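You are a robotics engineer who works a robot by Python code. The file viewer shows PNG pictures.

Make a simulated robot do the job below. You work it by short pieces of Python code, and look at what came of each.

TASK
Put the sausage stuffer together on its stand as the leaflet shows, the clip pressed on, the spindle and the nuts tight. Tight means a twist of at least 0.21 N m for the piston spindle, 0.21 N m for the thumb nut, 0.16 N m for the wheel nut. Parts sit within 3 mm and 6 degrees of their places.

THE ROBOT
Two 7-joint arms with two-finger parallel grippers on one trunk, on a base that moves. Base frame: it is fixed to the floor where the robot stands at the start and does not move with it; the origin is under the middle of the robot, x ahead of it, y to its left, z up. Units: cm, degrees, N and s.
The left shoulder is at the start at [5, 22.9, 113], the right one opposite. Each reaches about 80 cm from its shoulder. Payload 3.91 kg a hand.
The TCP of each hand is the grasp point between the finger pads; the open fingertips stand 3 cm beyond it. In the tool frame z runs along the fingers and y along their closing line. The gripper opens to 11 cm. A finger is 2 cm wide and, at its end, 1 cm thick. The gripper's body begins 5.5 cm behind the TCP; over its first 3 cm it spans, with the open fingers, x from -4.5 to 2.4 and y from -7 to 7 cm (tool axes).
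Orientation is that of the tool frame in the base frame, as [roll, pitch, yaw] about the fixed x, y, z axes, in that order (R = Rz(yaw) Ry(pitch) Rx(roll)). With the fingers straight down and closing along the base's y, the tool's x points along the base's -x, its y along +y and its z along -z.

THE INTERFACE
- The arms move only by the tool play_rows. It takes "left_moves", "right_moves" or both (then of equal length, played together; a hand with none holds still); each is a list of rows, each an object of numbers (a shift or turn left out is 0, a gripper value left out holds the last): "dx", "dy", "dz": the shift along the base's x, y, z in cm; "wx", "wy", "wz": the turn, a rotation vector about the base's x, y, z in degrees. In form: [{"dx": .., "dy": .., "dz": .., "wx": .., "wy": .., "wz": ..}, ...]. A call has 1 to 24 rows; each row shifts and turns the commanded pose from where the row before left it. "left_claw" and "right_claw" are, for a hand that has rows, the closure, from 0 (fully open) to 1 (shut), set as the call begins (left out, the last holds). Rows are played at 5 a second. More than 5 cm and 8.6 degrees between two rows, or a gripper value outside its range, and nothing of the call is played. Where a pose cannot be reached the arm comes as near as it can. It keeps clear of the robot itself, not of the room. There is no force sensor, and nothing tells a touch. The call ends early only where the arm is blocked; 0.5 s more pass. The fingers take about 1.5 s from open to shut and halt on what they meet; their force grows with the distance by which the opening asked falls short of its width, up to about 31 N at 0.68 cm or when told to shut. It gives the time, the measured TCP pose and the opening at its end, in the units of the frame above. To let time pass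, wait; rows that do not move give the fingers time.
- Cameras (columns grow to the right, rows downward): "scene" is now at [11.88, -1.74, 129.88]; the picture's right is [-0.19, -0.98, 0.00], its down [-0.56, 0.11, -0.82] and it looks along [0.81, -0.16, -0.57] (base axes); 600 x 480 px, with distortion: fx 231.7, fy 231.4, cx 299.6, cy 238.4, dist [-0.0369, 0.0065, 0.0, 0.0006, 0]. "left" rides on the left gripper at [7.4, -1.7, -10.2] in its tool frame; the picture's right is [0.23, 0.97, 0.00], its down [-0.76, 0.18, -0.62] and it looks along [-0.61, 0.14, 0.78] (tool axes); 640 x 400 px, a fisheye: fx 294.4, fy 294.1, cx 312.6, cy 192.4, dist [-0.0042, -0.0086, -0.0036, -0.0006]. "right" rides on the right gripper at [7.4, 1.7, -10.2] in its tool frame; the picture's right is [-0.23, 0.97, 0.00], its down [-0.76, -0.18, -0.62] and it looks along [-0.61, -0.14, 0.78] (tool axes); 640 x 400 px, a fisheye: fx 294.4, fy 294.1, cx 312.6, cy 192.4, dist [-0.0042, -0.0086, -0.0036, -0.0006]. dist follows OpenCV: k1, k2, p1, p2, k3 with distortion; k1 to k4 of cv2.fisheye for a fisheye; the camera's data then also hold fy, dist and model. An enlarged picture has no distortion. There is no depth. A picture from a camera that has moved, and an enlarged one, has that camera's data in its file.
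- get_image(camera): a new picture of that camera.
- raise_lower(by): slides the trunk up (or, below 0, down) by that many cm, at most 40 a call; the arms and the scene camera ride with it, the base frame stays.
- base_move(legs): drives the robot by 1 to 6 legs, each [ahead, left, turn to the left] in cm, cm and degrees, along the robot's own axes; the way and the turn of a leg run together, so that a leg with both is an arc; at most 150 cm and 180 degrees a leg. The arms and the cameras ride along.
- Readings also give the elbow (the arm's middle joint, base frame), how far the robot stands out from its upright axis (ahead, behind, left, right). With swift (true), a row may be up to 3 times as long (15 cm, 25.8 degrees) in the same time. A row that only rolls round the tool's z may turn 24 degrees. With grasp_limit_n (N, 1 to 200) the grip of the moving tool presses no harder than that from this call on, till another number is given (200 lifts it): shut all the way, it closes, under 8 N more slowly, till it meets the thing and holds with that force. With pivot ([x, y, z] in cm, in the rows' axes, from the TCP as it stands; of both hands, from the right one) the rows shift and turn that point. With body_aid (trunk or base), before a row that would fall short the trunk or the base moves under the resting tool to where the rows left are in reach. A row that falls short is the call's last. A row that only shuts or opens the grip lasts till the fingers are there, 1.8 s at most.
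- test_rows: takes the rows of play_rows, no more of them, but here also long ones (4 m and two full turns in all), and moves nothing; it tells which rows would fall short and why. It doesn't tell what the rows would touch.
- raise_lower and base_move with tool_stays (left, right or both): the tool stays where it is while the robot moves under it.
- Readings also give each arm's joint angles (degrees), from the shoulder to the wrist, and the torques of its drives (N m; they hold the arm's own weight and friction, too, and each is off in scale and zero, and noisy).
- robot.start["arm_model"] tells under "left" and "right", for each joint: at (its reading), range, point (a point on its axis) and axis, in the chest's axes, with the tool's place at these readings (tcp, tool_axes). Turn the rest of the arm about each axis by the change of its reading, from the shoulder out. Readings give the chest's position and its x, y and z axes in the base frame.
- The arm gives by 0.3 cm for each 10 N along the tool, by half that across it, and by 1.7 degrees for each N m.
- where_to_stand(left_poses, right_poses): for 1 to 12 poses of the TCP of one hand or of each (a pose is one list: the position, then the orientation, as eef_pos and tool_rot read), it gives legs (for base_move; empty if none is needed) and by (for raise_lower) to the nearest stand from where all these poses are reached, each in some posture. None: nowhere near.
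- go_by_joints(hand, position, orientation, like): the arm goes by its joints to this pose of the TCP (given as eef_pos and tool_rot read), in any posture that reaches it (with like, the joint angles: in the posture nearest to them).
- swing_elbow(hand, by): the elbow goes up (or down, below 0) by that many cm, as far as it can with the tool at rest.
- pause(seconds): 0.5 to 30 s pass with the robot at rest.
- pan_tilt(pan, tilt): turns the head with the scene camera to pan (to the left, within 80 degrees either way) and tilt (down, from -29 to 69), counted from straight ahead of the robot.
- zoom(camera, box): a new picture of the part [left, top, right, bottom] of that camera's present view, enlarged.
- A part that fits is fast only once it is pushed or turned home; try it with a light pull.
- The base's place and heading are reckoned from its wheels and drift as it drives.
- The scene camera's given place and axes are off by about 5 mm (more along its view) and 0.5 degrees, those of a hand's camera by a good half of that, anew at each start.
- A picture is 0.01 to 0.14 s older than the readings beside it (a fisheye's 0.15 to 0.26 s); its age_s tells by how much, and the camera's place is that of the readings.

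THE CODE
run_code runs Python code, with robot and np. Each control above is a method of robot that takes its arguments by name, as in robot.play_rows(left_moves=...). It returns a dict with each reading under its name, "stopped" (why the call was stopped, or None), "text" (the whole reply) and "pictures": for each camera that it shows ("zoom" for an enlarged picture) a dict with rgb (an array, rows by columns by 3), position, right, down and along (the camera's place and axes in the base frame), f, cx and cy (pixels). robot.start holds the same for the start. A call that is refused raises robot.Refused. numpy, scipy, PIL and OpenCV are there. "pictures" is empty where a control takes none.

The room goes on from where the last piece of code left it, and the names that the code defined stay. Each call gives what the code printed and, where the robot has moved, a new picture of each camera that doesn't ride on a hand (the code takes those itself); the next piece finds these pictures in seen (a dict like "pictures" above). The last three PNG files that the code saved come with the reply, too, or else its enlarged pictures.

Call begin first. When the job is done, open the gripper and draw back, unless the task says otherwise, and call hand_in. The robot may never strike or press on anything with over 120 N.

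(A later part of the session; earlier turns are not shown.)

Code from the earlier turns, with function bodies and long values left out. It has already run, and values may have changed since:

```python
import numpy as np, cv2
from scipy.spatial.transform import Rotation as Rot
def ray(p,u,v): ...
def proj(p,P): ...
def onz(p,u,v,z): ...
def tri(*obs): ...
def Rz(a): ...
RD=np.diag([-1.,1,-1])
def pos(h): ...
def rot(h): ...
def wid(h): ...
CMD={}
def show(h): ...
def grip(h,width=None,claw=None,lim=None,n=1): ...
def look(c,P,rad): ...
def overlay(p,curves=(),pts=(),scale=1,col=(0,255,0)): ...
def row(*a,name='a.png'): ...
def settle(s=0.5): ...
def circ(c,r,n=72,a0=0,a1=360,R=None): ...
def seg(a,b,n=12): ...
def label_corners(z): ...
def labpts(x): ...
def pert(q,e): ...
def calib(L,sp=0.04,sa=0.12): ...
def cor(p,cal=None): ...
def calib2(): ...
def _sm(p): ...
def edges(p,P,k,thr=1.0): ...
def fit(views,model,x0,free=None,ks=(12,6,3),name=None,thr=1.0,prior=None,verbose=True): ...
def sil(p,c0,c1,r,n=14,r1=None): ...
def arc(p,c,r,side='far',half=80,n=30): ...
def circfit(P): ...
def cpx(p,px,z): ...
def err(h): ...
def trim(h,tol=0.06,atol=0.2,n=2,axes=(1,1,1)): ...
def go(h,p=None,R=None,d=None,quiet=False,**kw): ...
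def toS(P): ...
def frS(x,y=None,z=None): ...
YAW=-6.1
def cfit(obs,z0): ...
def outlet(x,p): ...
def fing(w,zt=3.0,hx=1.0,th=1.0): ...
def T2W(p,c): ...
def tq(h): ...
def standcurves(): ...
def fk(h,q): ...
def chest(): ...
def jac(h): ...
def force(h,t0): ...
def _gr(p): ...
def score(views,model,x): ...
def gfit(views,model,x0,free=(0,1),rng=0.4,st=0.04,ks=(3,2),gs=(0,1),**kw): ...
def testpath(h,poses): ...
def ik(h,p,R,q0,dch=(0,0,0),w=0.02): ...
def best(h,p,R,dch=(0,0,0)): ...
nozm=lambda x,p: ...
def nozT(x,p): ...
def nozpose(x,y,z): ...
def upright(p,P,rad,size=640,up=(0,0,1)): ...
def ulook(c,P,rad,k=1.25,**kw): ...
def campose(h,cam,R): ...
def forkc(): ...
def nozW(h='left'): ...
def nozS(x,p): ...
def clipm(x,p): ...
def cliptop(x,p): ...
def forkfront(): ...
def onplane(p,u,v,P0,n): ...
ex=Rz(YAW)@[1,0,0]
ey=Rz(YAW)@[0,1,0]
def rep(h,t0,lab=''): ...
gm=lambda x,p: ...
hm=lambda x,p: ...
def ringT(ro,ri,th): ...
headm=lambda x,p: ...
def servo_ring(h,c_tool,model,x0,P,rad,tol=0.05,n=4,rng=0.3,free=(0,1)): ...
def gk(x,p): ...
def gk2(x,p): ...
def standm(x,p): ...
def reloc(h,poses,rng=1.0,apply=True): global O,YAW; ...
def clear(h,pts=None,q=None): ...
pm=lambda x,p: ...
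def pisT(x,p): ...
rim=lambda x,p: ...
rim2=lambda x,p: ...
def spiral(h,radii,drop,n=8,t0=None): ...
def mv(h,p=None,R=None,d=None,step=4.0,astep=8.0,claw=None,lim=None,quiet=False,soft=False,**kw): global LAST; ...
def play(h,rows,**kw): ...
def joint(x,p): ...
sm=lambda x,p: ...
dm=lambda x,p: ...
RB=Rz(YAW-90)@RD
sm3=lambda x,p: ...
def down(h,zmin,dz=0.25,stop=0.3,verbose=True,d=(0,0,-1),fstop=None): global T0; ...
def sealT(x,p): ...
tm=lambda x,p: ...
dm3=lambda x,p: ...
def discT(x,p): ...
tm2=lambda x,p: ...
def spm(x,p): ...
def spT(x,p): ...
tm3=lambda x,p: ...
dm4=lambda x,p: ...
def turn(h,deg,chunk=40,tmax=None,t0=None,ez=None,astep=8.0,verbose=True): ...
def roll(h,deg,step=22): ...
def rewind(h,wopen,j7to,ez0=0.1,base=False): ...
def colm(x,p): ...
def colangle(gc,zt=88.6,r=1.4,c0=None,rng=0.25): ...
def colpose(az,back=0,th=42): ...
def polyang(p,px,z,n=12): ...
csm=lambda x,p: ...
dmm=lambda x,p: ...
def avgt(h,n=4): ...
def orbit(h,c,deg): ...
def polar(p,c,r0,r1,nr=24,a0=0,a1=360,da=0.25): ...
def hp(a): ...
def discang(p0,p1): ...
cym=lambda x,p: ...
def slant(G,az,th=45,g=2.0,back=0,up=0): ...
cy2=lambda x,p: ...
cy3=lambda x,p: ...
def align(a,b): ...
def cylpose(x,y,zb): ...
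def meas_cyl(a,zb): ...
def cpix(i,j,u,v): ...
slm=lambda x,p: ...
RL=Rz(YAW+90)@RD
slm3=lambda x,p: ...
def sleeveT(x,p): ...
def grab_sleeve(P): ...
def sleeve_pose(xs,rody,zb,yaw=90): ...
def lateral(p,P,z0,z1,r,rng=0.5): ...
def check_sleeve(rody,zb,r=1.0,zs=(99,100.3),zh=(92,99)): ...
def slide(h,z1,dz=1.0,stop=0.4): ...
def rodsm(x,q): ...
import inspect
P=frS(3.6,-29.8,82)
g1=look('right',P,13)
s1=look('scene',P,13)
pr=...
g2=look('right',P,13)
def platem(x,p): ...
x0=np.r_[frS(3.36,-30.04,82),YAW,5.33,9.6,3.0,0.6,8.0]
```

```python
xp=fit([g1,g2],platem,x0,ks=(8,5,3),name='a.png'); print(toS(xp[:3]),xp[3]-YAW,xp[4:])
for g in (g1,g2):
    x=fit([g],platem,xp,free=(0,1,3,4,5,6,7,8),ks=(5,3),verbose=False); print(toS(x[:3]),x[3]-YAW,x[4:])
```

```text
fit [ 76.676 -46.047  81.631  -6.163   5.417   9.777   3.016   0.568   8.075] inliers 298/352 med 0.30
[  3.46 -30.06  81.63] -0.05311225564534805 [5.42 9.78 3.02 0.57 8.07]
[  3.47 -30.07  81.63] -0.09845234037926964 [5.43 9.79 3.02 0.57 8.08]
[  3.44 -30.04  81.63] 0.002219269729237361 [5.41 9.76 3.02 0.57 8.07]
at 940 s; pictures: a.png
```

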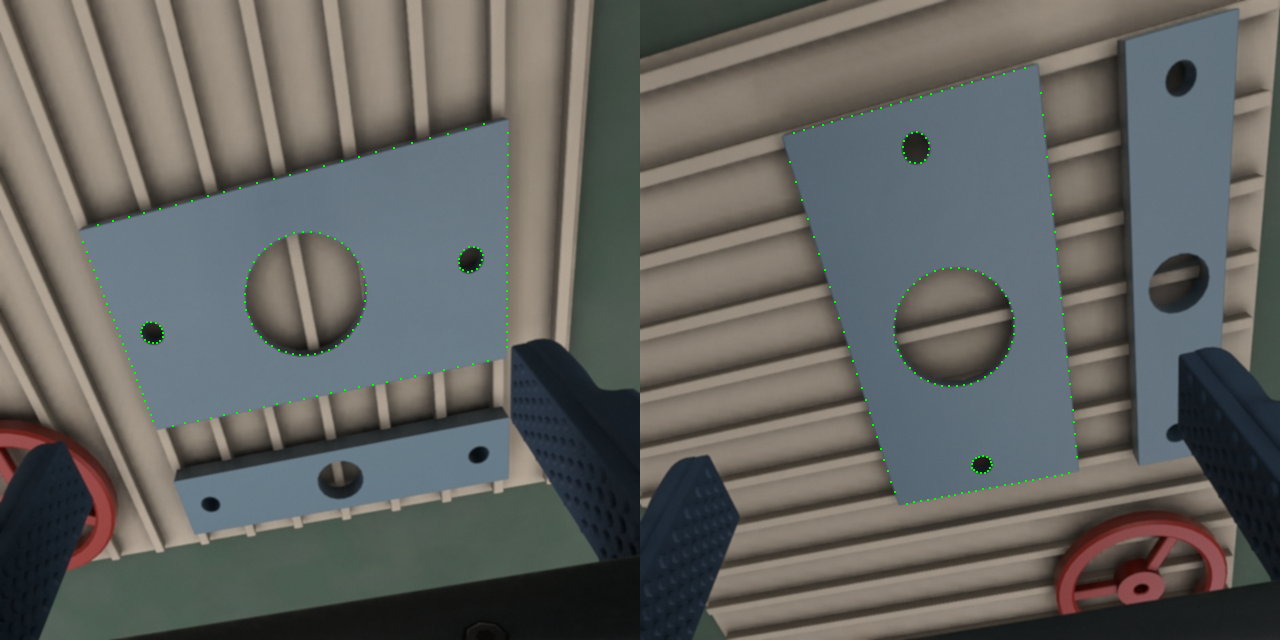

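```python
xp=fit([g1,g2],platem,np.r_[xp[:2],81.9,xp[3],5.37,9.69,2.99,0.563,8.0],free=(0,1,2,3,4,5,6,7),ks=(5,3),verbose=False); print(toS(xp[:3]),xp[3]-YAW,xp[4:])
RP=Rz(xp[3]-90)@RD
mv('right',np.r_[xp[:2],92],RP,quiet=True)
go('right',np.r_[xp[:2],86.0],RP,step=2); settle()
g3=look('right',xp[:3],8)
def platec(x,p):
    c=x[:3]; R=Rz(x[3]); a,b,rc,rh,s=x[4:9]
    L=lambda u,v:c+R@[u,v,0]
    return [circ(c,rc,48),seg(L(a,1.5),L(a,6),24),seg(L(-a,1.5),L(-a,6),24)]
x3=fit([g3],platec,xp,free=(0,1,2,3),ks=(8,5,3),verbose=False); print(toS(x3[:3]),x3[3]-YAW, 'tcp',toS(pos('right')))
row(overlay(g3,platec(x3,g3)+[T2W(g3,c) for c in fing(wid('right'))]))
```

```text
[  3.45 -30.05  81.66] -0.048759806376656556 [5.41 9.77 3.01 0.56 8.  ]
right [ 76.59 -46.03  85.95] err [-0.08  0.01 -0.05] [ 0.21  0.08 -0.04] w 10.99 q [  71.   47. -101.   76.  -98.   63.  -56.]
[  3.38 -30.04  81.8 ] 0.037300005168145134 tcp [  3.35 -30.07  85.94]
at 944 s; pictures: scene, a.png
```

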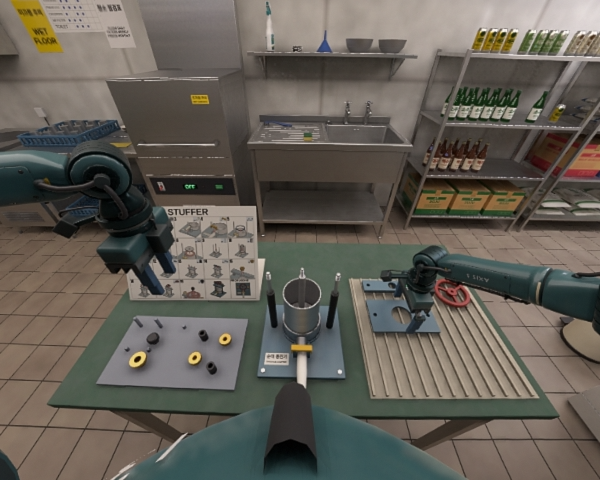

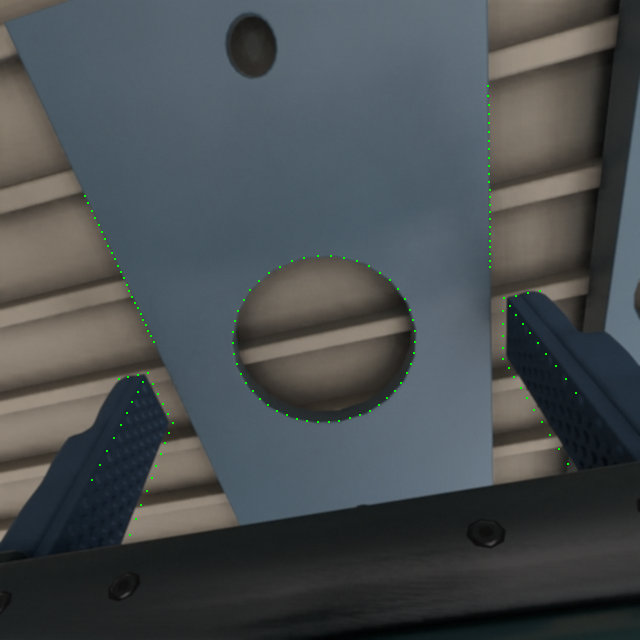

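```python
mv('right',d=ex*0.03+[0,0,-0.7],quiet=True)
hit=down('right',84.0,dz=0.15,stop=0.2,fstop=3)
print(hit,toS(pos('right')))
g4=look('right',xp[:3],8)
row(overlay(g4,platec(x3,g4)))
```

```text
z 85.08 e [-0.2  -0.02 -0.07] w [ 0.21  0.08 -0.04] F [-0. -0. -0.]
z 85.09 e [-0.01 -0.04  0.09] w [ 0.21  0.08 -0.04] F [-1.  -0.2  0.6]
z 84.79 e [-0.22 -0.04 -0.06] w [ 0.21  0.08 -0.04] F [-0.2 -0.4 -0.1]
z 84.67 e [-0.08 -0.03 -0.03] w [ 0.21  0.08 -0.04] F [-1.5 -0.3  1. ]
z 84.56 e [-0.01  0.07  0.01] w [ 0.21  0.08 -0.04] F [-1.7 -0.   0.4]
z 84.52 e [-0.03  0.11  0.12] w [ 0.21  0.08 -0.04] F [-0.7 -0.5  0.1]
z 84.28 e [-0.01  0.08  0.03] w [ 0.21  0.08 -0.04] F [-0.5 -0.6  0.2]
z 84.24 e [-0.01  0.14  0.14] w [ 0.2  -0.02 -0.04] F [ 0.3 -0.5  1.8]
z 84.24 e [-0.    0.14  0.24] w [ 0.2  -0.02 -0.04] F [-1.6 -0.7  5.8]
True [  3.47 -29.91  84.24]
at 949 s; pictures: scene, a.png
```

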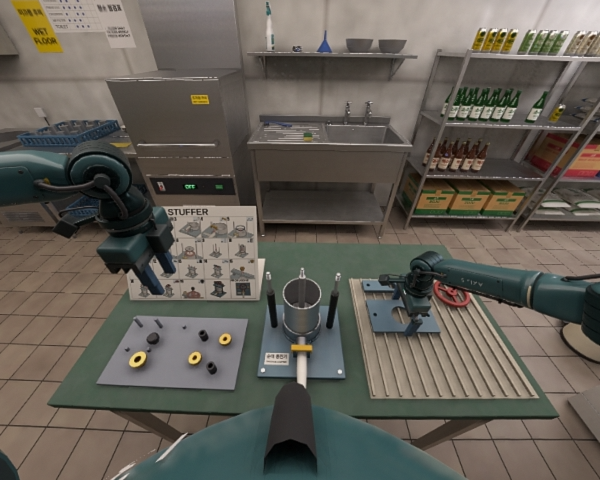

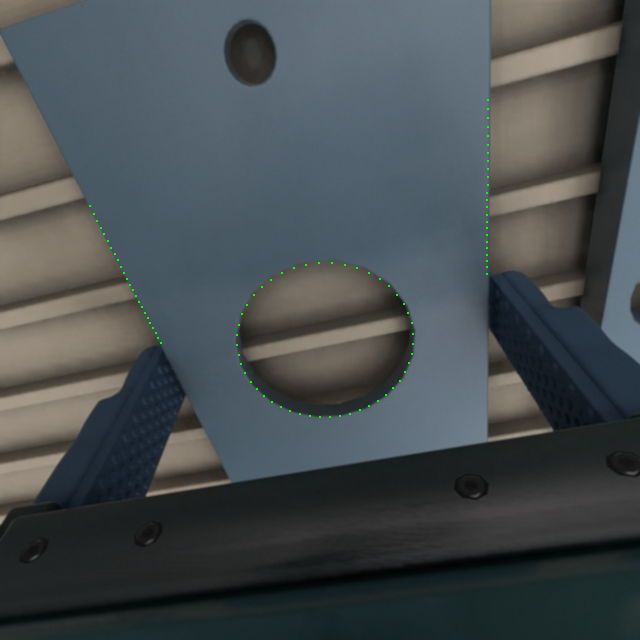

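```python
mv('right',d=np.array([0,0,0.33])-ey*0.06,quiet=True); print(toS(pos('right')),err('right'))
Tfree=avgt('right',2)
grip('right',claw=1,lim=200); print(toS(pos('right')),err('right'))
mv('right',d=[0,0,1.5],step=0.75); settle()
print(wid('right'), force('right',Tfree))
g5=look('right',frS(3.4,-28,83.3),9); s5=look('scene',frS(3.4,-30,83),12)
row(overlay(g5),overlay(s5))
```

```text
[  3.26 -30.11  84.25] (array([-0.23,  0.02, -0.08]), array([ 0.21,  0.08, -0.04]))
right width 10.75
[  3.28 -30.12  84.3 ] (array([-0.21,  0.01, -0.03]), array([ 0.21,  0.08, -0.04]))
right pos [ 76.65 -45.96  85.95] rpy [-179.9   -0.2   83.8] w 10.75 err [-0.05  0.14  0.12] q [  70.   47. -101.   76.  -98.   63.  -57.]
10.75 [ 0.09 -0.75 -3.98  0.12 -0.   -0.02]
at 953 s; pictures: scene, a.png
```

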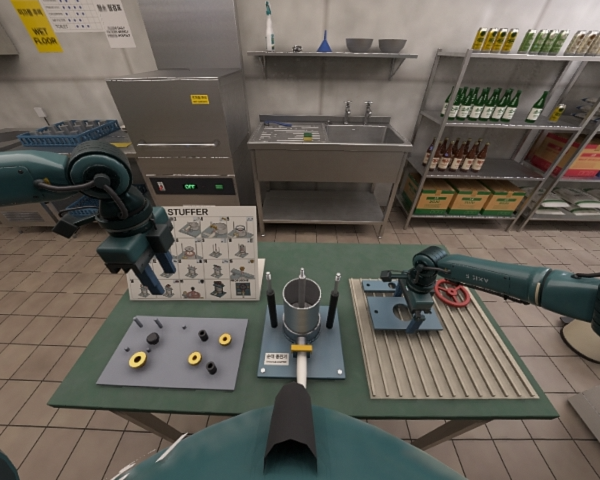

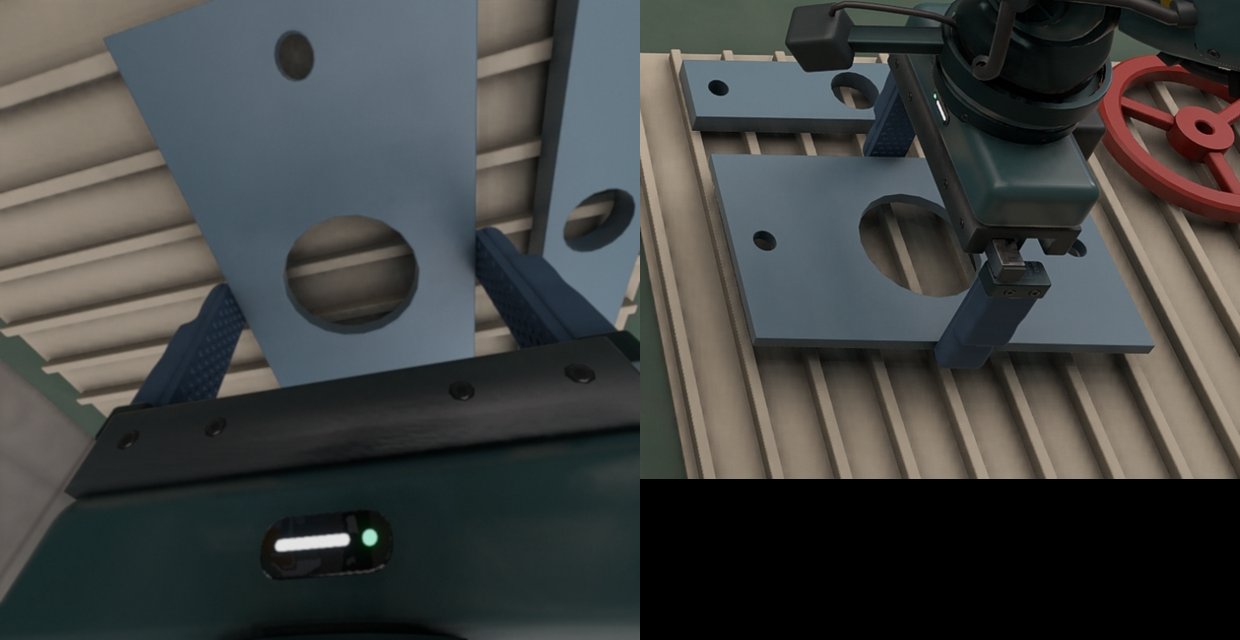

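```python
mv('right',d=[0,0,8],step=2,quiet=True); settle()
def pl_t(x):  # in tool frame: centre top x[:3], rotvec x[3:6]
    R=Rot.from_rotvec(np.radians(x[3:6])).as_matrix(); return x[:3],R
def plate_h(x,p):
    c,R=pl_t(x); a,b,rc,rh=x[6:10]
    L=lambda u,v:c+R@[u,v,0]
    o=[circ(c,rc*0.995,48,R=R),circ(L(8,0),rh,24,R=R),seg(L(1.6,a),L(8,a),24),seg(L(1.6,-a),L(8.5,-a),24),seg(L(-2,a),L(-5,a),12),seg(L(-2,-a),L(-5,-a),12),seg(L(b,-5),L(b,-2),12)]
    return [T2W(p,q) for q in o]
g6=look('right',T2W(dict(Ph=pos('right'),Rh=rot('right')),np.array([4,0,2.5])),8.5)
xh=fit([g6],plate_h,np.array([0,0,2.5,0,0,0,5.4,9.7,3.0,0.56]),free=(0,1,2,3,4,5,7,9),ks=(12,6,3),name='a.png'); print(xh)
xh2=fit([g6],plate_h,np.r_[xh[:3],0,0,xh[5:]],free=(0,1,2,5,7,9),ks=(6,3)); print(xh2)
```

```text
fit [ 0.111 -0.033  2.409 -0.53  -0.299 -0.093  5.4    9.725  3.     0.577] inliers 131/156 med 0.12
[ 0.11 -0.03  2.41 -0.53 -0.3  -0.09  5.4   9.72  3.    0.58]
fit [ 0.106 -0.018  2.429  0.     0.    -0.132  5.4    9.721  3.     0.574] inliers 129/156 med 0.32
[ 0.11 -0.02  2.43  0.    0.   -0.13  5.4   9.72  3.    0.57]
at 954 s; pictures: scene, a.png
```

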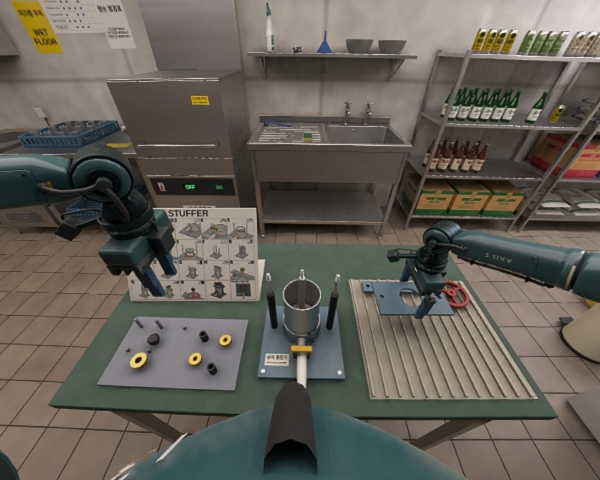

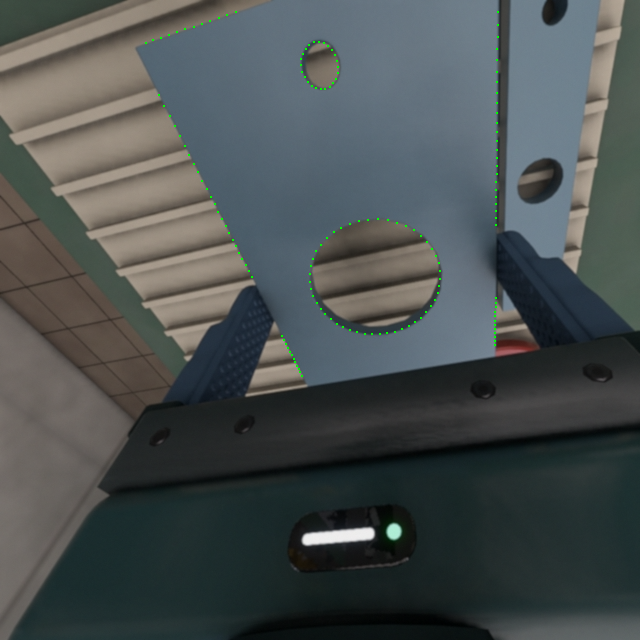

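```python
cP,RPt=pl_t(xh)
# desired: plate frame = Rz(YAW-90)@RD
Rdes=RB@RPt.T
def ppose(c,Rw=None):
    R=Rdes if Rw is None else Rw
    return np.array(c)-R@cP,R
testpath('right',[ppose(frS(3.4,-30,109)),ppose(frS(0,0,109)),ppose(frS(0,0,97.4))])
mv('right',*ppose(frS(3.4,-30,109)),step=3,quiet=True)
mv('right',*ppose(frS(0,0,109)),step=3,quiet=True)
go('right',*ppose(frS(0,0,106.5)),step=1.5); settle()
g=look('right',frS(0,4.5,105),7); s=ulook('scene',frS(0,0,104),11)
row(overlay(g),overlay(s))
```

```text
6 every row is in reach
right [ 76.42 -15.76 108.9 ] err [-0.06  0.16 -0.01] [ 0.1  -0.04  0.  ] w 10.75 q [ 93.  16. -92.  87. -86.  89. -18.]
at 961 s; pictures: scene, a.png
```

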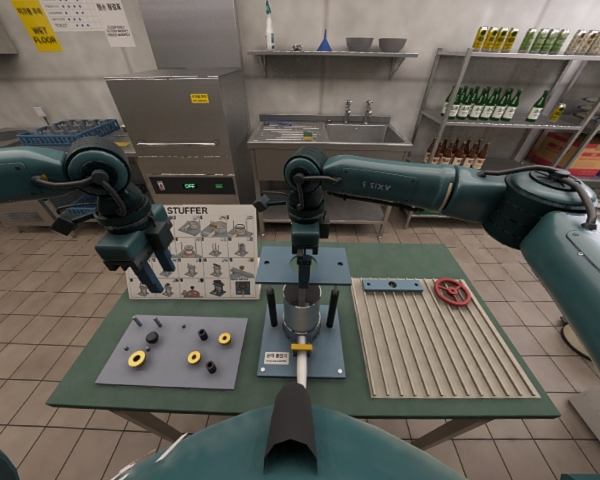

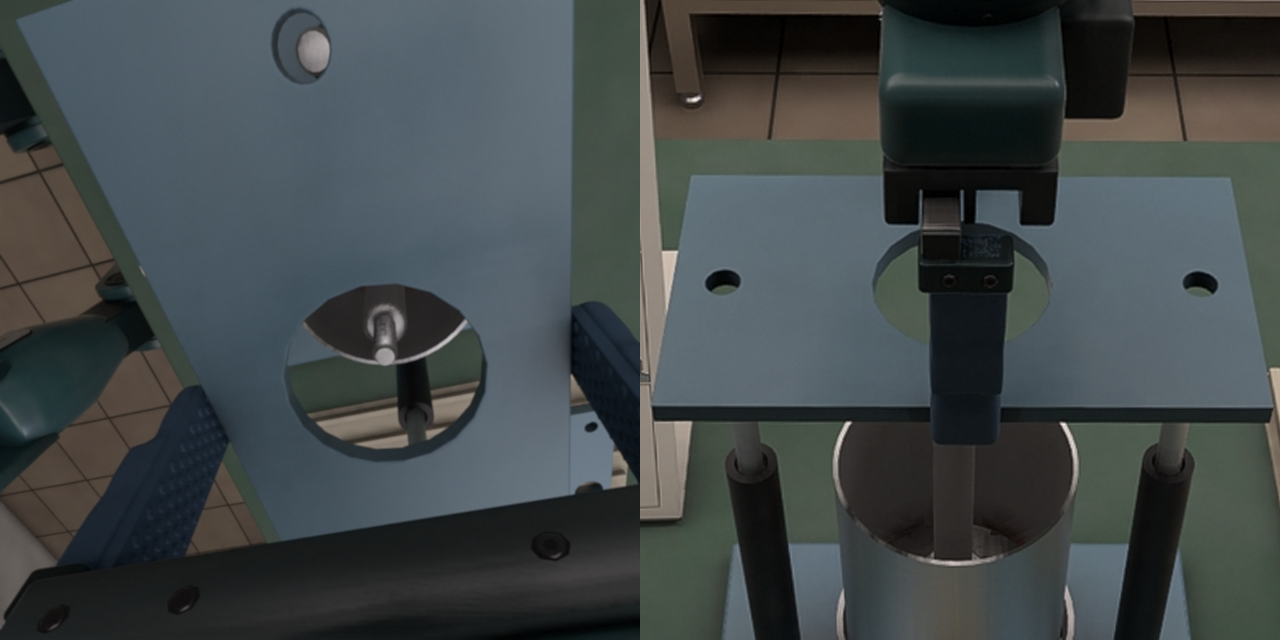

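```python
go('right',*ppose(frS(0,0,104.9)),step=0.8); settle()
ga=look('right',frS(0,8,104),1.6); gb=look('right',frS(0,-8,97),3.5)
def holes_w(p): 
    return [T2W(p,cP+RPt@[s*8,0,0]) for s in (1,-1)]
def rodtop(x,p): return [circ(x[:3],x[3],30)]
print([toS(h) for h in holes_w(ga)])
Rh=ga['Rh']@RPt
h0=holes_w(ga)[0]
cur=[circ(h0,0.575,30,R=Rh),circ(h0+Rh@[0,0,0.62],0.575,30,R=Rh)]
row(overlay(ga,cur+rodtop(np.r_[frS(0,8,103.78),0.4],ga)),overlay(gb,sil(gb,frS(0,-8,92),frS(0,-8,96.5),1.0)+sil(gb,frS(0,-8,97),frS(0,-8,101),0.5)+[circ(frS(0,-8,96.75),1.0,30)]))
```

```text
right [ 76.57 -15.96 107.29] err [ 0.09 -0.04 -0.02] [-0.   -0.03  0.  ] w 10.75 q [ 92.  15. -92.  86. -88.  88. -18.]
[array([  0.1 ,   7.98, 104.88]), array([  0.11,  -8.02, 104.9 ])]
at 964 s; pictures: scene, a.png
```

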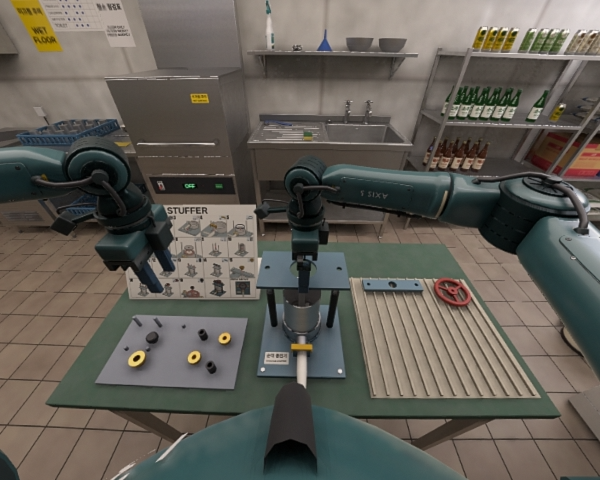

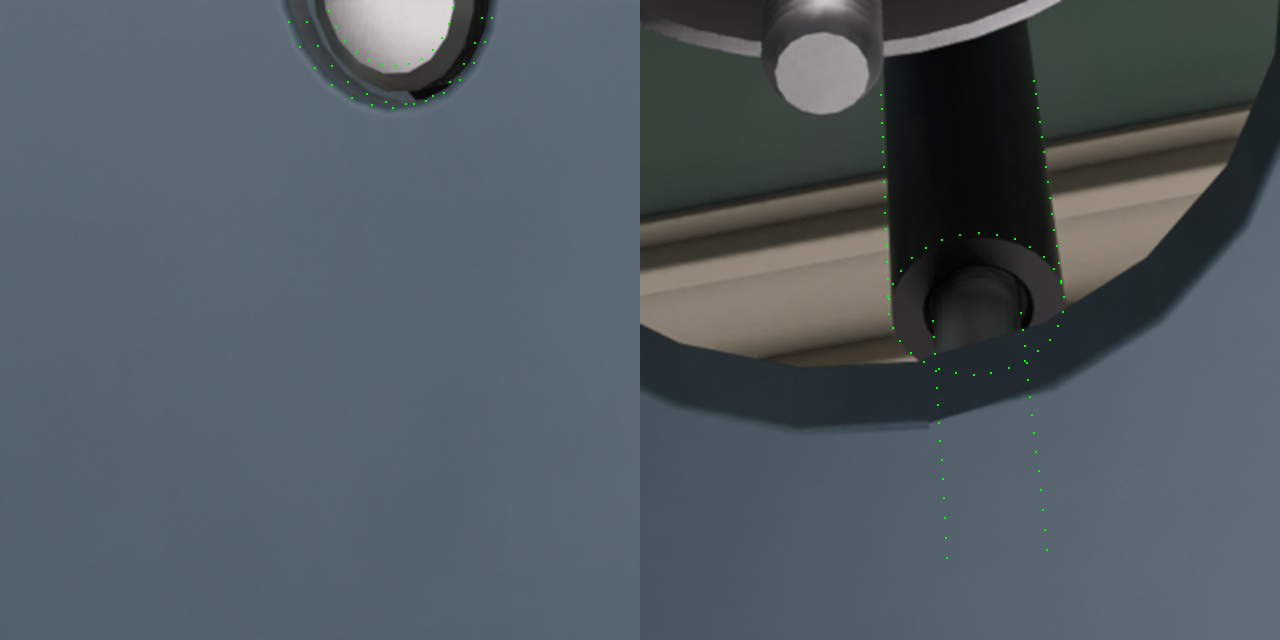

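```python
def hs(): 
    p=dict(Ph=pos('right'),Rh=rot('right')); return [toS(h).round(2) for h in holes_w(p)]
mv('right',d=-ex*0.05,quiet=True); print(hs())
for i in range(9):
    hit=down('right',CMD['right'][0][2]-0.17,dz=0.17,stop=0.25,verbose=False); h=hs(); print(hit,h,err('right'))
    if hit: break
    m=(h[0]+h[1])/2
    if np.abs(m[:2]).max()>0.07: mv('right',d=-(ex*m[0]+ey*m[1])*0.5,quiet=True)
g=look('right',frS(0,4.5,103),7); s=ulook('scene',frS(0,0,103),11)
row(overlay(g),overlay(s))
```

```text
[array([  0.1 ,   8.03, 104.86]), array([  0.1 ,  -7.97, 104.83])]
False [array([  0.08,   8.12, 104.63]), array([  0.09,  -7.88, 104.63])] (array([ 0.15,  0.11, -0.1 ]), array([0.01, 0.07, 0.  ]))
False [array([ -0.18,   7.93, 104.45]), array([ -0.18,  -8.07, 104.45])] (array([-0.08,  0.  , -0.11]), array([0.01, 0.07, 0.  ]))
False [array([  0.02,   8.  , 104.25]), array([  0.02,  -8.  , 104.25])] (array([ 0.03,  0.03, -0.14]), array([-0.  , -0.03,  0.  ]))
False [array([ -0.11,   8.02, 104.26]), array([ -0.11,  -7.98, 104.26])] (array([-0.1 ,  0.06,  0.04]), array([-0.  , -0.03,  0.  ]))
False [array([  0.2 ,   7.93, 103.96]), array([  0.2 ,  -8.07, 103.96])] (array([ 0.14, -0.05, -0.09]), array([-0.  , -0.03,  0.  ]))
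False [array([ -0.05,   8.01, 103.81]), array([ -0.05,  -7.99, 103.81])] (array([-0.  ,  0.01, -0.07]), array([-0.  , -0.03,  0.  ]))
False [array([ -0.04,   8.02, 103.8 ]), array([ -0.04,  -7.98, 103.8 ])] (array([0.01, 0.02, 0.09]), array([-0.  , -0.03,  0.  ]))
False [array([  0.07,   8.07, 103.55]), array([  0.08,  -7.93, 103.55])] (array([0.13, 0.06, 0.01]), array([-0.  , -0.03,  0.  ]))
False [array([  0.04,   8.06, 103.34]), array([  0.04,  -7.94, 103.31])] (array([ 0.13,  0.08, -0.05]), array([ 0.1 , -0.04,  0.  ]))
at 972 s; pictures: scene, a.png
```

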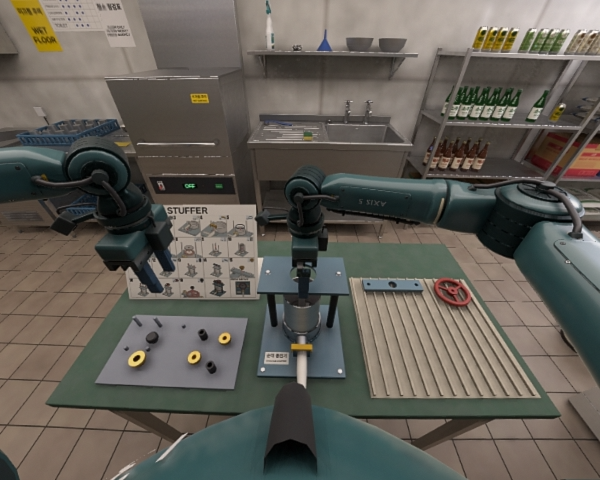

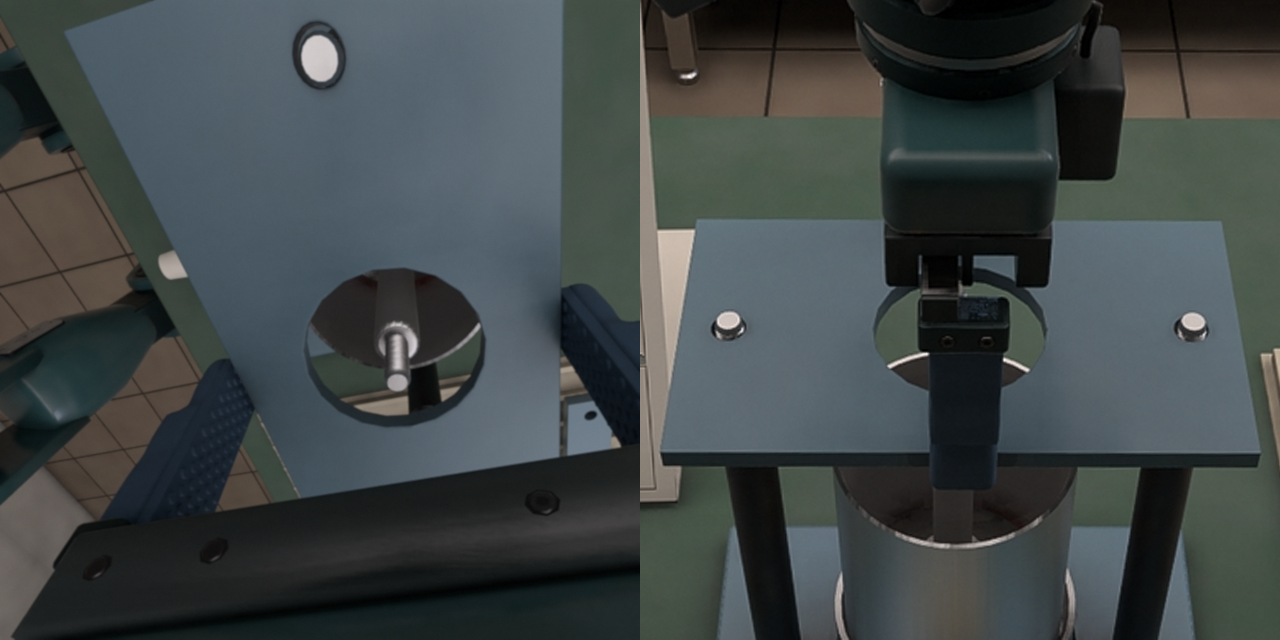

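```python
mv('right',d=ex*0.05,quiet=True)
slide('right',100.7,dz=0.7,stop=0.3)
hit=down('right',99.3,dz=0.15,stop=0.2,fstop=3); print(hit,hs(),toS(pos('right')))
g=look('right',frS(0,4.5,97.5),7); s=ulook('scene',frS(0,0,100),11)
row(overlay(g),overlay(s))
```

```text
105.0 [ 0.08 -0.02 -0.05] [ 0.1  -0.04  0.  ] | 104.4 [ 0.15  0.05 -0.02] [-0.   -0.03  0.  ] | 103.8 [-0.12  0.17  0.11] [-0.   -0.03  0.  ] | 103.0 [-0.11  0.07 -0.02] [0.11 0.06 0.  ] | 102.4 [-0.    0.02  0.13] [-0.   -0.03  0.  ] | 101.7 [0.01 0.04 0.07] [ 0.1  -0.04  0.  ] | 100.9 [-0.1   0.    0.03] [0.01 0.07 0.  ] | 100.8 [ 0.03 -0.04  0.12] [-0.   -0.03  0.  ] | 
z 100.51 e [-0.   -0.04 -0.04] w [-0.   -0.03  0.  ] F [-0. -0. -0.]
z 100.40 e [-0.13 -0.14  0.  ] w [-0.   -0.03  0.  ] F [-0.   0.5 -0.1]
z 100.22 e [-0.03  0.07 -0.03] w [-0.   -0.03  0.  ] F [ 0.9 -0.6  0.3]
z 100.16 e [-0.04  0.12  0.06] w [-0.   -0.03  0.  ] F [ 0.1 -1.  -0.3]
z 99.99 e [0.05 0.1  0.04] w [-0.   -0.03  0.  ] F [ 0.2 -1.5  0. ]
z 99.98 e [0.04 0.12 0.18] w [-0.21 -0.11 -0.1 ] F [ 1.9 -0.   3.6]
z 99.96 e [-0.    0.13  0.31] w [-0.13 -0.32  0.  ] F [-1.2 -2.2  7.9]
True [array([-0.04,  8.09, 97.54]), array([-0.04, -7.91, 97.57])] [ 0.01 -0.03 99.96]
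at 980 s; pictures: scene, a.png
```

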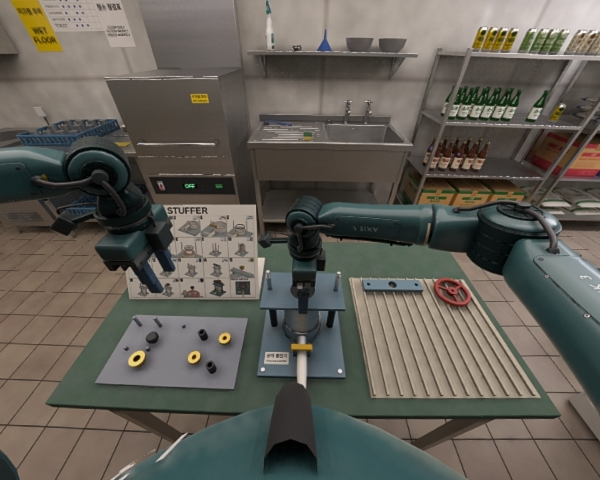

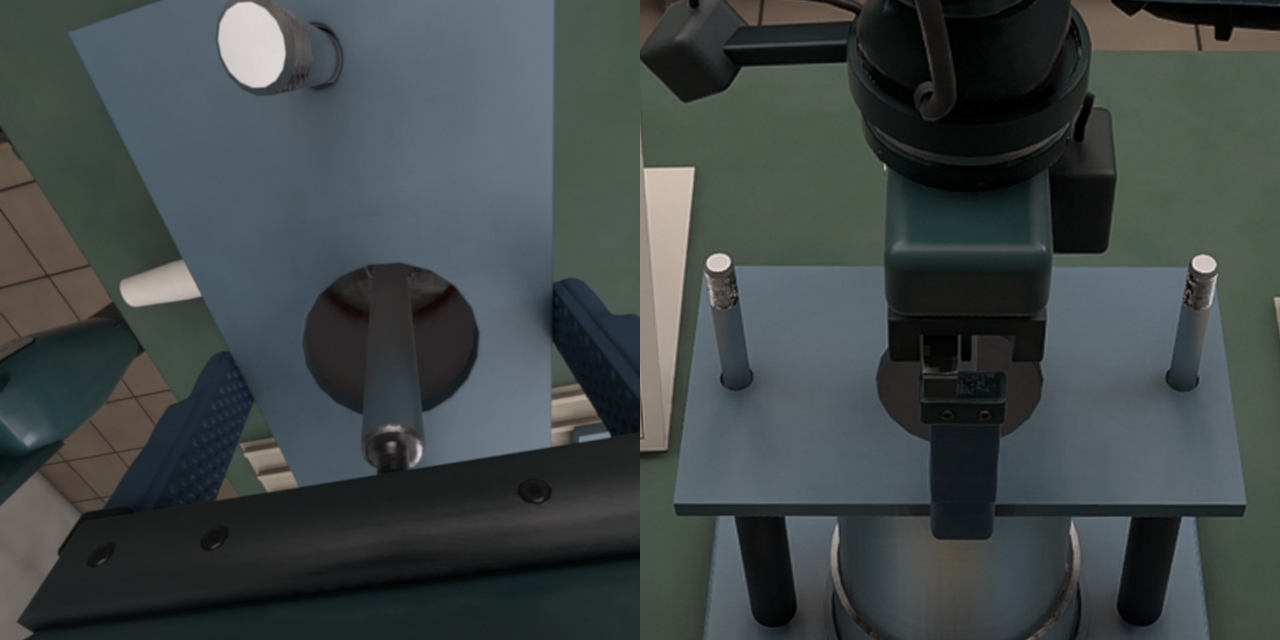

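```python
mv('right',d=[0,0,0.25],quiet=True); print(err('right'))
grip('right',claw=0); print(err('right'))
for i in range(4): mv('right',d=[0,0,0.3],quiet=True); print(pos('right')[2],err('right'))
mv('right',d=[0,0,10],step=2,quiet=True); settle()
g=look('right',frS(0,1,97.5),11); s=ulook('scene',frS(0,0,97),12)
xq=np.r_[frS(0,0,97.55),YAW,5.4,9.72,3.0,0.575,8.0]
row(overlay(g,platem(xq,g)),overlay(s,platem(xq,s)))
```

```text
(array([-0.04,  0.1 ,  0.01]), array([-0.22, -0.21,  0.  ]))
right width 10.99
(array([0.07, 0.05, 0.08]), array([-0.21, -0.11,  0.  ]))
100.26 (array([-0.06,  0.15,  0.06]), array([-0.21, -0.11,  0.  ]))
100.47 (array([ 0.04, -0.01, -0.03]), array([-0.21, -0.11,  0.  ]))
101.0 (array([0.03, 0.04, 0.2 ]), array([-0.21, -0.11,  0.  ]))
101.19 (array([ 0.05, -0.01,  0.09]), array([-0.21, -0.11,  0.  ]))
at 985 s; pictures: scene, a.png
```

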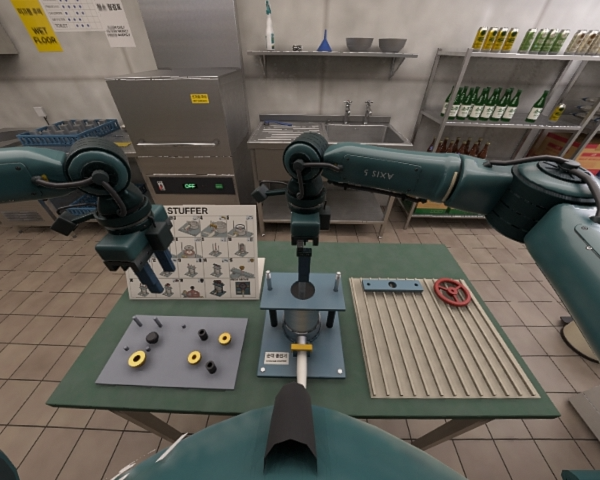

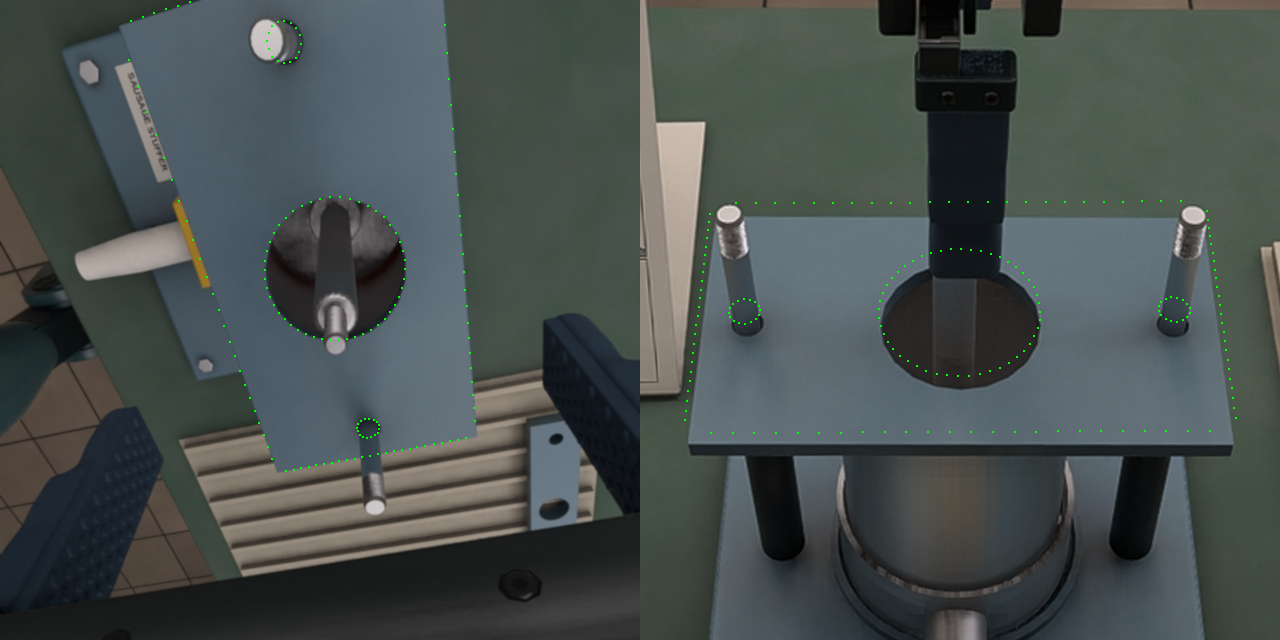

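```python
mv('right',frS(2,-32,111),quiet=True)
RL3=Rz(YAW+270)@RD
mv('left',frS(-8,24,100),RL3); settle()
gA=look('left',frS(-8,24.5,83),8)
mv('left',frS(-8,24,98),Rz(YAW+180)@RD,quiet=True); 
mv('left',frS(-8,24,98),RL); settle()
gB=look('left',frS(-8,24.5,83),8)
row(overlay(gA),overlay(gB))
```

```text
left pos [71.09  8.88 99.66] rpy [180.   -0.1  83.7] w 3.98 err [ 0.05 -0.04 -0.34] q [ 105.   52. -124.  118.  -92.   66.  152.]
left pos [70.88  8.9  97.85] rpy [-179.7   -0.2  -96.2] w 3.98 err [-0.16 -0.02 -0.15] q [ 100.   52. -123.  116.  -96.   65.  -27.]
at 995 s; pictures: scene, a.png
```

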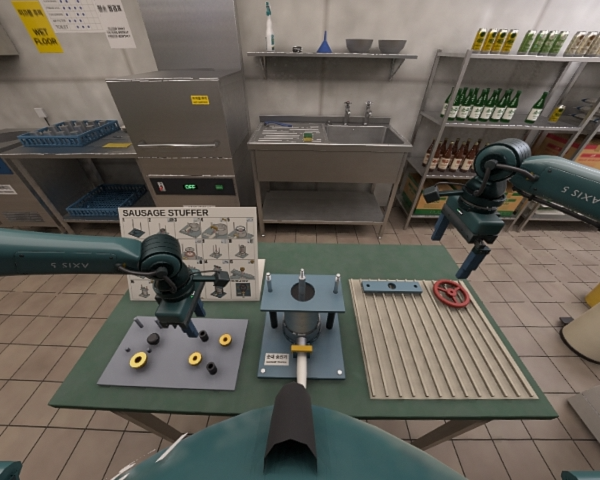

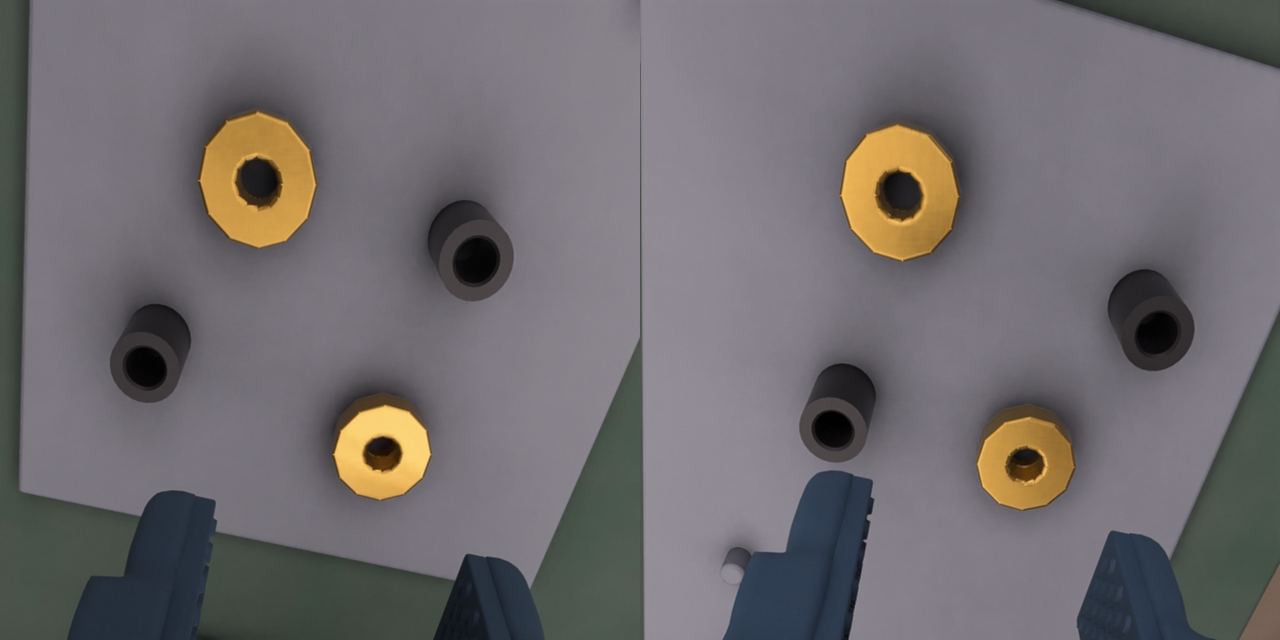

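```python
spm=lambda x,p:[circ(x[:3],x[3],40),circ(x[:3],x[4],30)]
def t2(a,b): 
    r=tri((gA,*a),(gB,*b)); return r[0] if isinstance(r,tuple) else r
sp1=t2((145,367),(1157-640,332)); sp2=t2((477,260),(833-640,429)); tn1=t2((258,181),(1025-640,464)); tn2=t2((382,453),(899-640,193))
print([toS(q) for q in (sp1,sp2,tn1,tn2)])
xs1=fit([gA,gB],spm,np.r_[sp1,1.0,0.6],ks=(6,3)); xs2=fit([gA,gB],spm,np.r_[sp2,1.0,0.6],ks=(6,3))
def gon(x,p,n=12):
    V=[x[:3]+Rz(x[3]+360/n*k)@[x[4],0,0] for k in range(n+1)]
    return [seg(V[k]+(V[k+1]-V[k])*0.15,V[k+1]-(V[k+1]-V[k])*0.15,5) for k in range(n)]
def gonfit(V,c,r,n=12,**kw):
    s=max((score(V,gon,np.r_[c,a,r]),a) for a in np.arange(0,30,2.5))
    return fit(V,gon,np.r_[c,s[1],r],ks=(6,4,3),**kw)
xt1=gonfit([gA,gB],tn1,1.7); xt2=gonfit([gA,gB],tn2,1.7)
print(toS(xs1[:3]),toS(xs2[:3]),toS(xt1[:3]),toS(xt2[:3]))
row(*[overlay(g,spm(xs1,g)+spm(xs2,g)+gon(xt1,g)+gon(xt2,g)) for g in (gA,gB)])
```

```text
[array([-12.77,  22.27,  83.82]), array([-4.45, 27.06, 83.87]), array([-10.49,  27.36,  82.57]), array([-5.23, 20.81, 82.47])]
fit [66.127  7.729 83.919  0.99   0.576] inliers 91/140 med 0.38
fit [74.87  11.582 83.988  0.988  0.615] inliers 115/140 med 0.19
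fit [68.924 12.508 82.64  12.541  1.558] inliers 85/120 med 0.60
fit [73.435  5.492 82.621 29.184  1.56 ] inliers 93/120 med 0.53
[-12.76  22.29  83.92] [-4.47 27.05 83.99] [-10.48  27.34  82.64] [-5.25 20.84 82.62]
at 995 s; pictures: a.png
```

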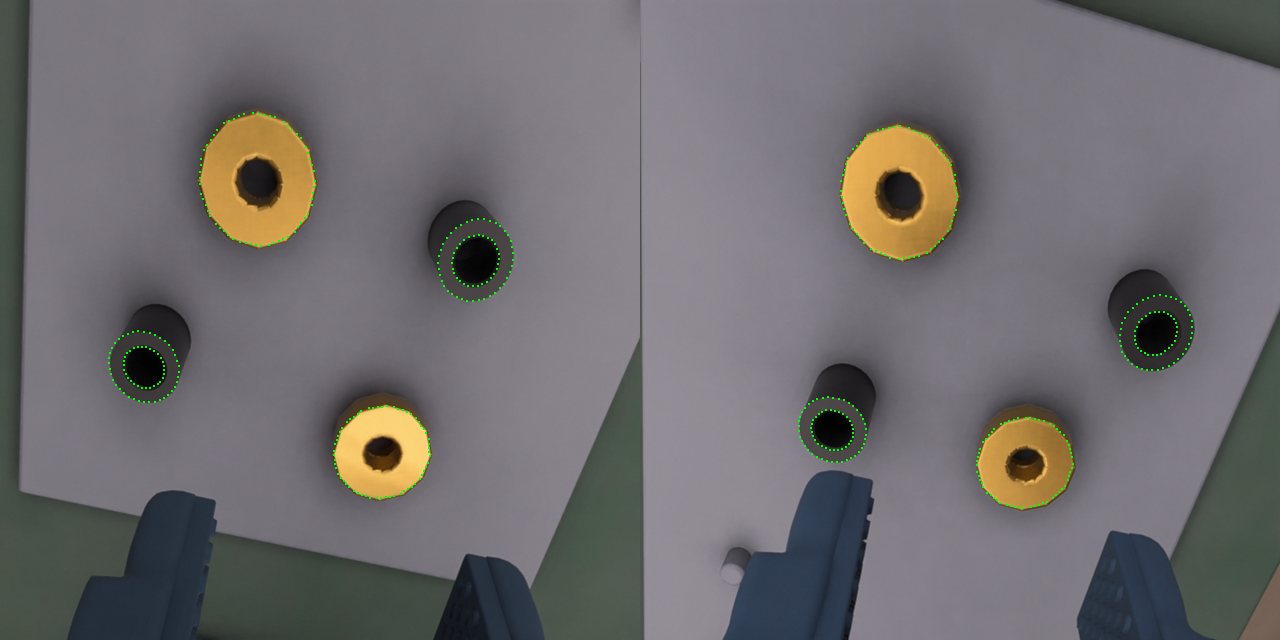

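```python
def inhand(h,model,x0,free,c,rad,name='a.png',ks=(8,5,3)):
    settle(); p=dict(Ph=pos(h),Rh=rot(h)); g=look(h,T2W(p,np.array(c,float)),rad)
    def m(x,q):
        return [T2W(q,cv) for cv in model(x,q)]
    x=gfit([g],m,np.array(x0,float),free=free,rng=0.3,st=0.03,ks=ks,name=name); return x,g
def pick_sp(xs,R):
    mv('left',np.r_[xs[:2],91],R,quiet=True); grip('left',3.8)
    mv('left',np.r_[xs[:2],87.6],quiet=True,step=2)
    g,x=servo_ring('left',[0,0,87.6-xs[2]],spm,xs,xs[:3],2.5,tol=0.06)
    mv('left',d=[0,0,85.25-CMD['left'][0][2]],step=1.2,quiet=True)
    g,x=servo_ring('left',[0,0,85.25-xs[2]],spm,x,xs[:3],2.5,tol=0.06)
    grip('left',claw=1,lim=20); z=pos('left')[2]
    mv('left',d=[0,0,6],step=2,quiet=True)
    x,g=inhand('left',spm,[0,0,z-83.95,0.99,0.6],(0,1),[0,0,2],2.5)
    return x
xsp=pick_sp(xs1,RL)
```

```text
left width 3.78
target [-12.77  22.3   83.92] off [ 0.17 -0.19] z 87.31 w [-0.07  0.31 -0.19]
target [-12.78  22.17  83.92] off [-0.02  0.07] z 87.41 w [-0.07  0.31 -0.19]
target [-12.77  22.18  83.92] off [-0.02  0.06] z 87.41 w [-0.07  0.31 -0.19]
target [-12.77  22.18  83.92] off [-0.02  0.06] z 87.41 w [-0.07  0.31 -0.19]
target [-12.73  22.18  83.92] off [0.   0.09] z 85.18 w [-0.07  0.31 -0.19]
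target [-12.74  22.27  83.92] off [-0.12 -0.01] z 85.21 w [-0.07  0.31 -0.19]
target [-12.67  22.16  83.92] off [ 0.06 -0.03] z 85.05 w [-0.07  0.31 -0.19]
target [-12.64  22.25  83.92] off [-0.07 -0.02] z 85.05 w [-0.07  0.31 -0.19]
left width 1.92
fit [ 0.023 -0.016  1.1    0.99   0.6  ] inliers 23/70 med 0.46
at 1008 s; pictures: scene, a.png
```

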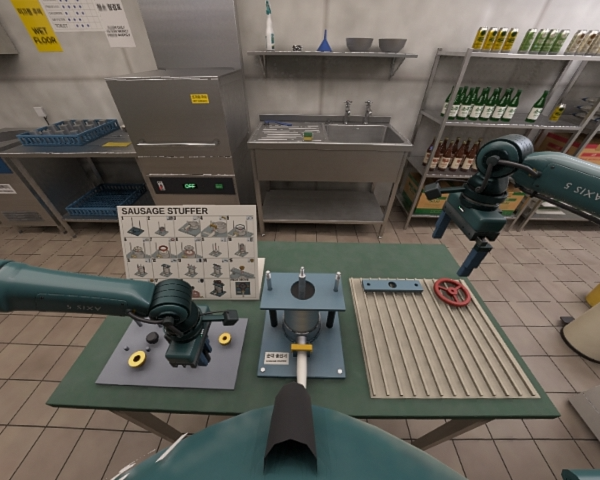

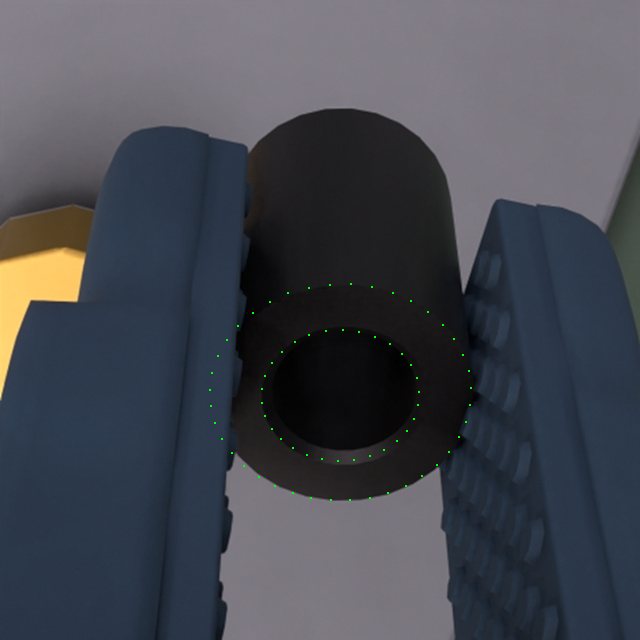

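```python
spm2=lambda x,p:[arc(p,x[:3],0.99,'far',70),arc(p,x[:3]-[0,0,3.0],0.99,'near',60)]
g=look('left',T2W(dict(Ph=pos('left'),Rh=rot('left')),np.array([0,0,2.])),2.5)
c=T2W(g,np.array(xsp[:3])); x=fit([g],spm2,c,ks=(8,5,3),name='b.png'); print(g['Rh'].T@(x-g['Ph']))
mv('left',d=[0,0,111.5-CMD['left'][0][2]],quiet=True)
mv('left',frS(0,-8,111.5)); 
rodm=lambda x,p:[circ(x[:3],0.39,30)]
def rod_hover(h,y,ct,zt=103.78,tol=0.05,model=rodm,n=3):
    z=CMD[h][0][2]
    g,x=servo_ring(h,[ct[0],ct[1],z-zt],model,frS(0,y,zt),frS(0,y,zt),2.0,tol=tol,n=n)
    return g,x
g,xr=rod_hover('left',-8,xsp)
row(overlay(g,rodm(xr,g)))
```

```text
fit [66.228  7.681 89.986] inliers 50/60 med 0.16
[-0.05  0.02  1.22]
left pos [ 75.61 -23.8  111.5 ] rpy [179.9  -0.4 -96.4] w 1.92 err [ 0.02 -0.05  0.  ] q [ 103.   -5. -101.   68.  -73.   84.  -20.]
target [ -0.01  -7.92 103.78] off [-0.05  0.16] z 111.51 w [-0.4   0.04 -0.19]
target [ -0.03  -8.17 103.78] off [-0.07 -0.03] z 111.47 w [-0.4   0.04 -0.19]
target [ -0.11  -8.04 103.78] off [ 0.03 -0.03] z 111.4 w [-0.4   0.04 -0.19]
at 1014 s; pictures: scene, b.png, a.png
```

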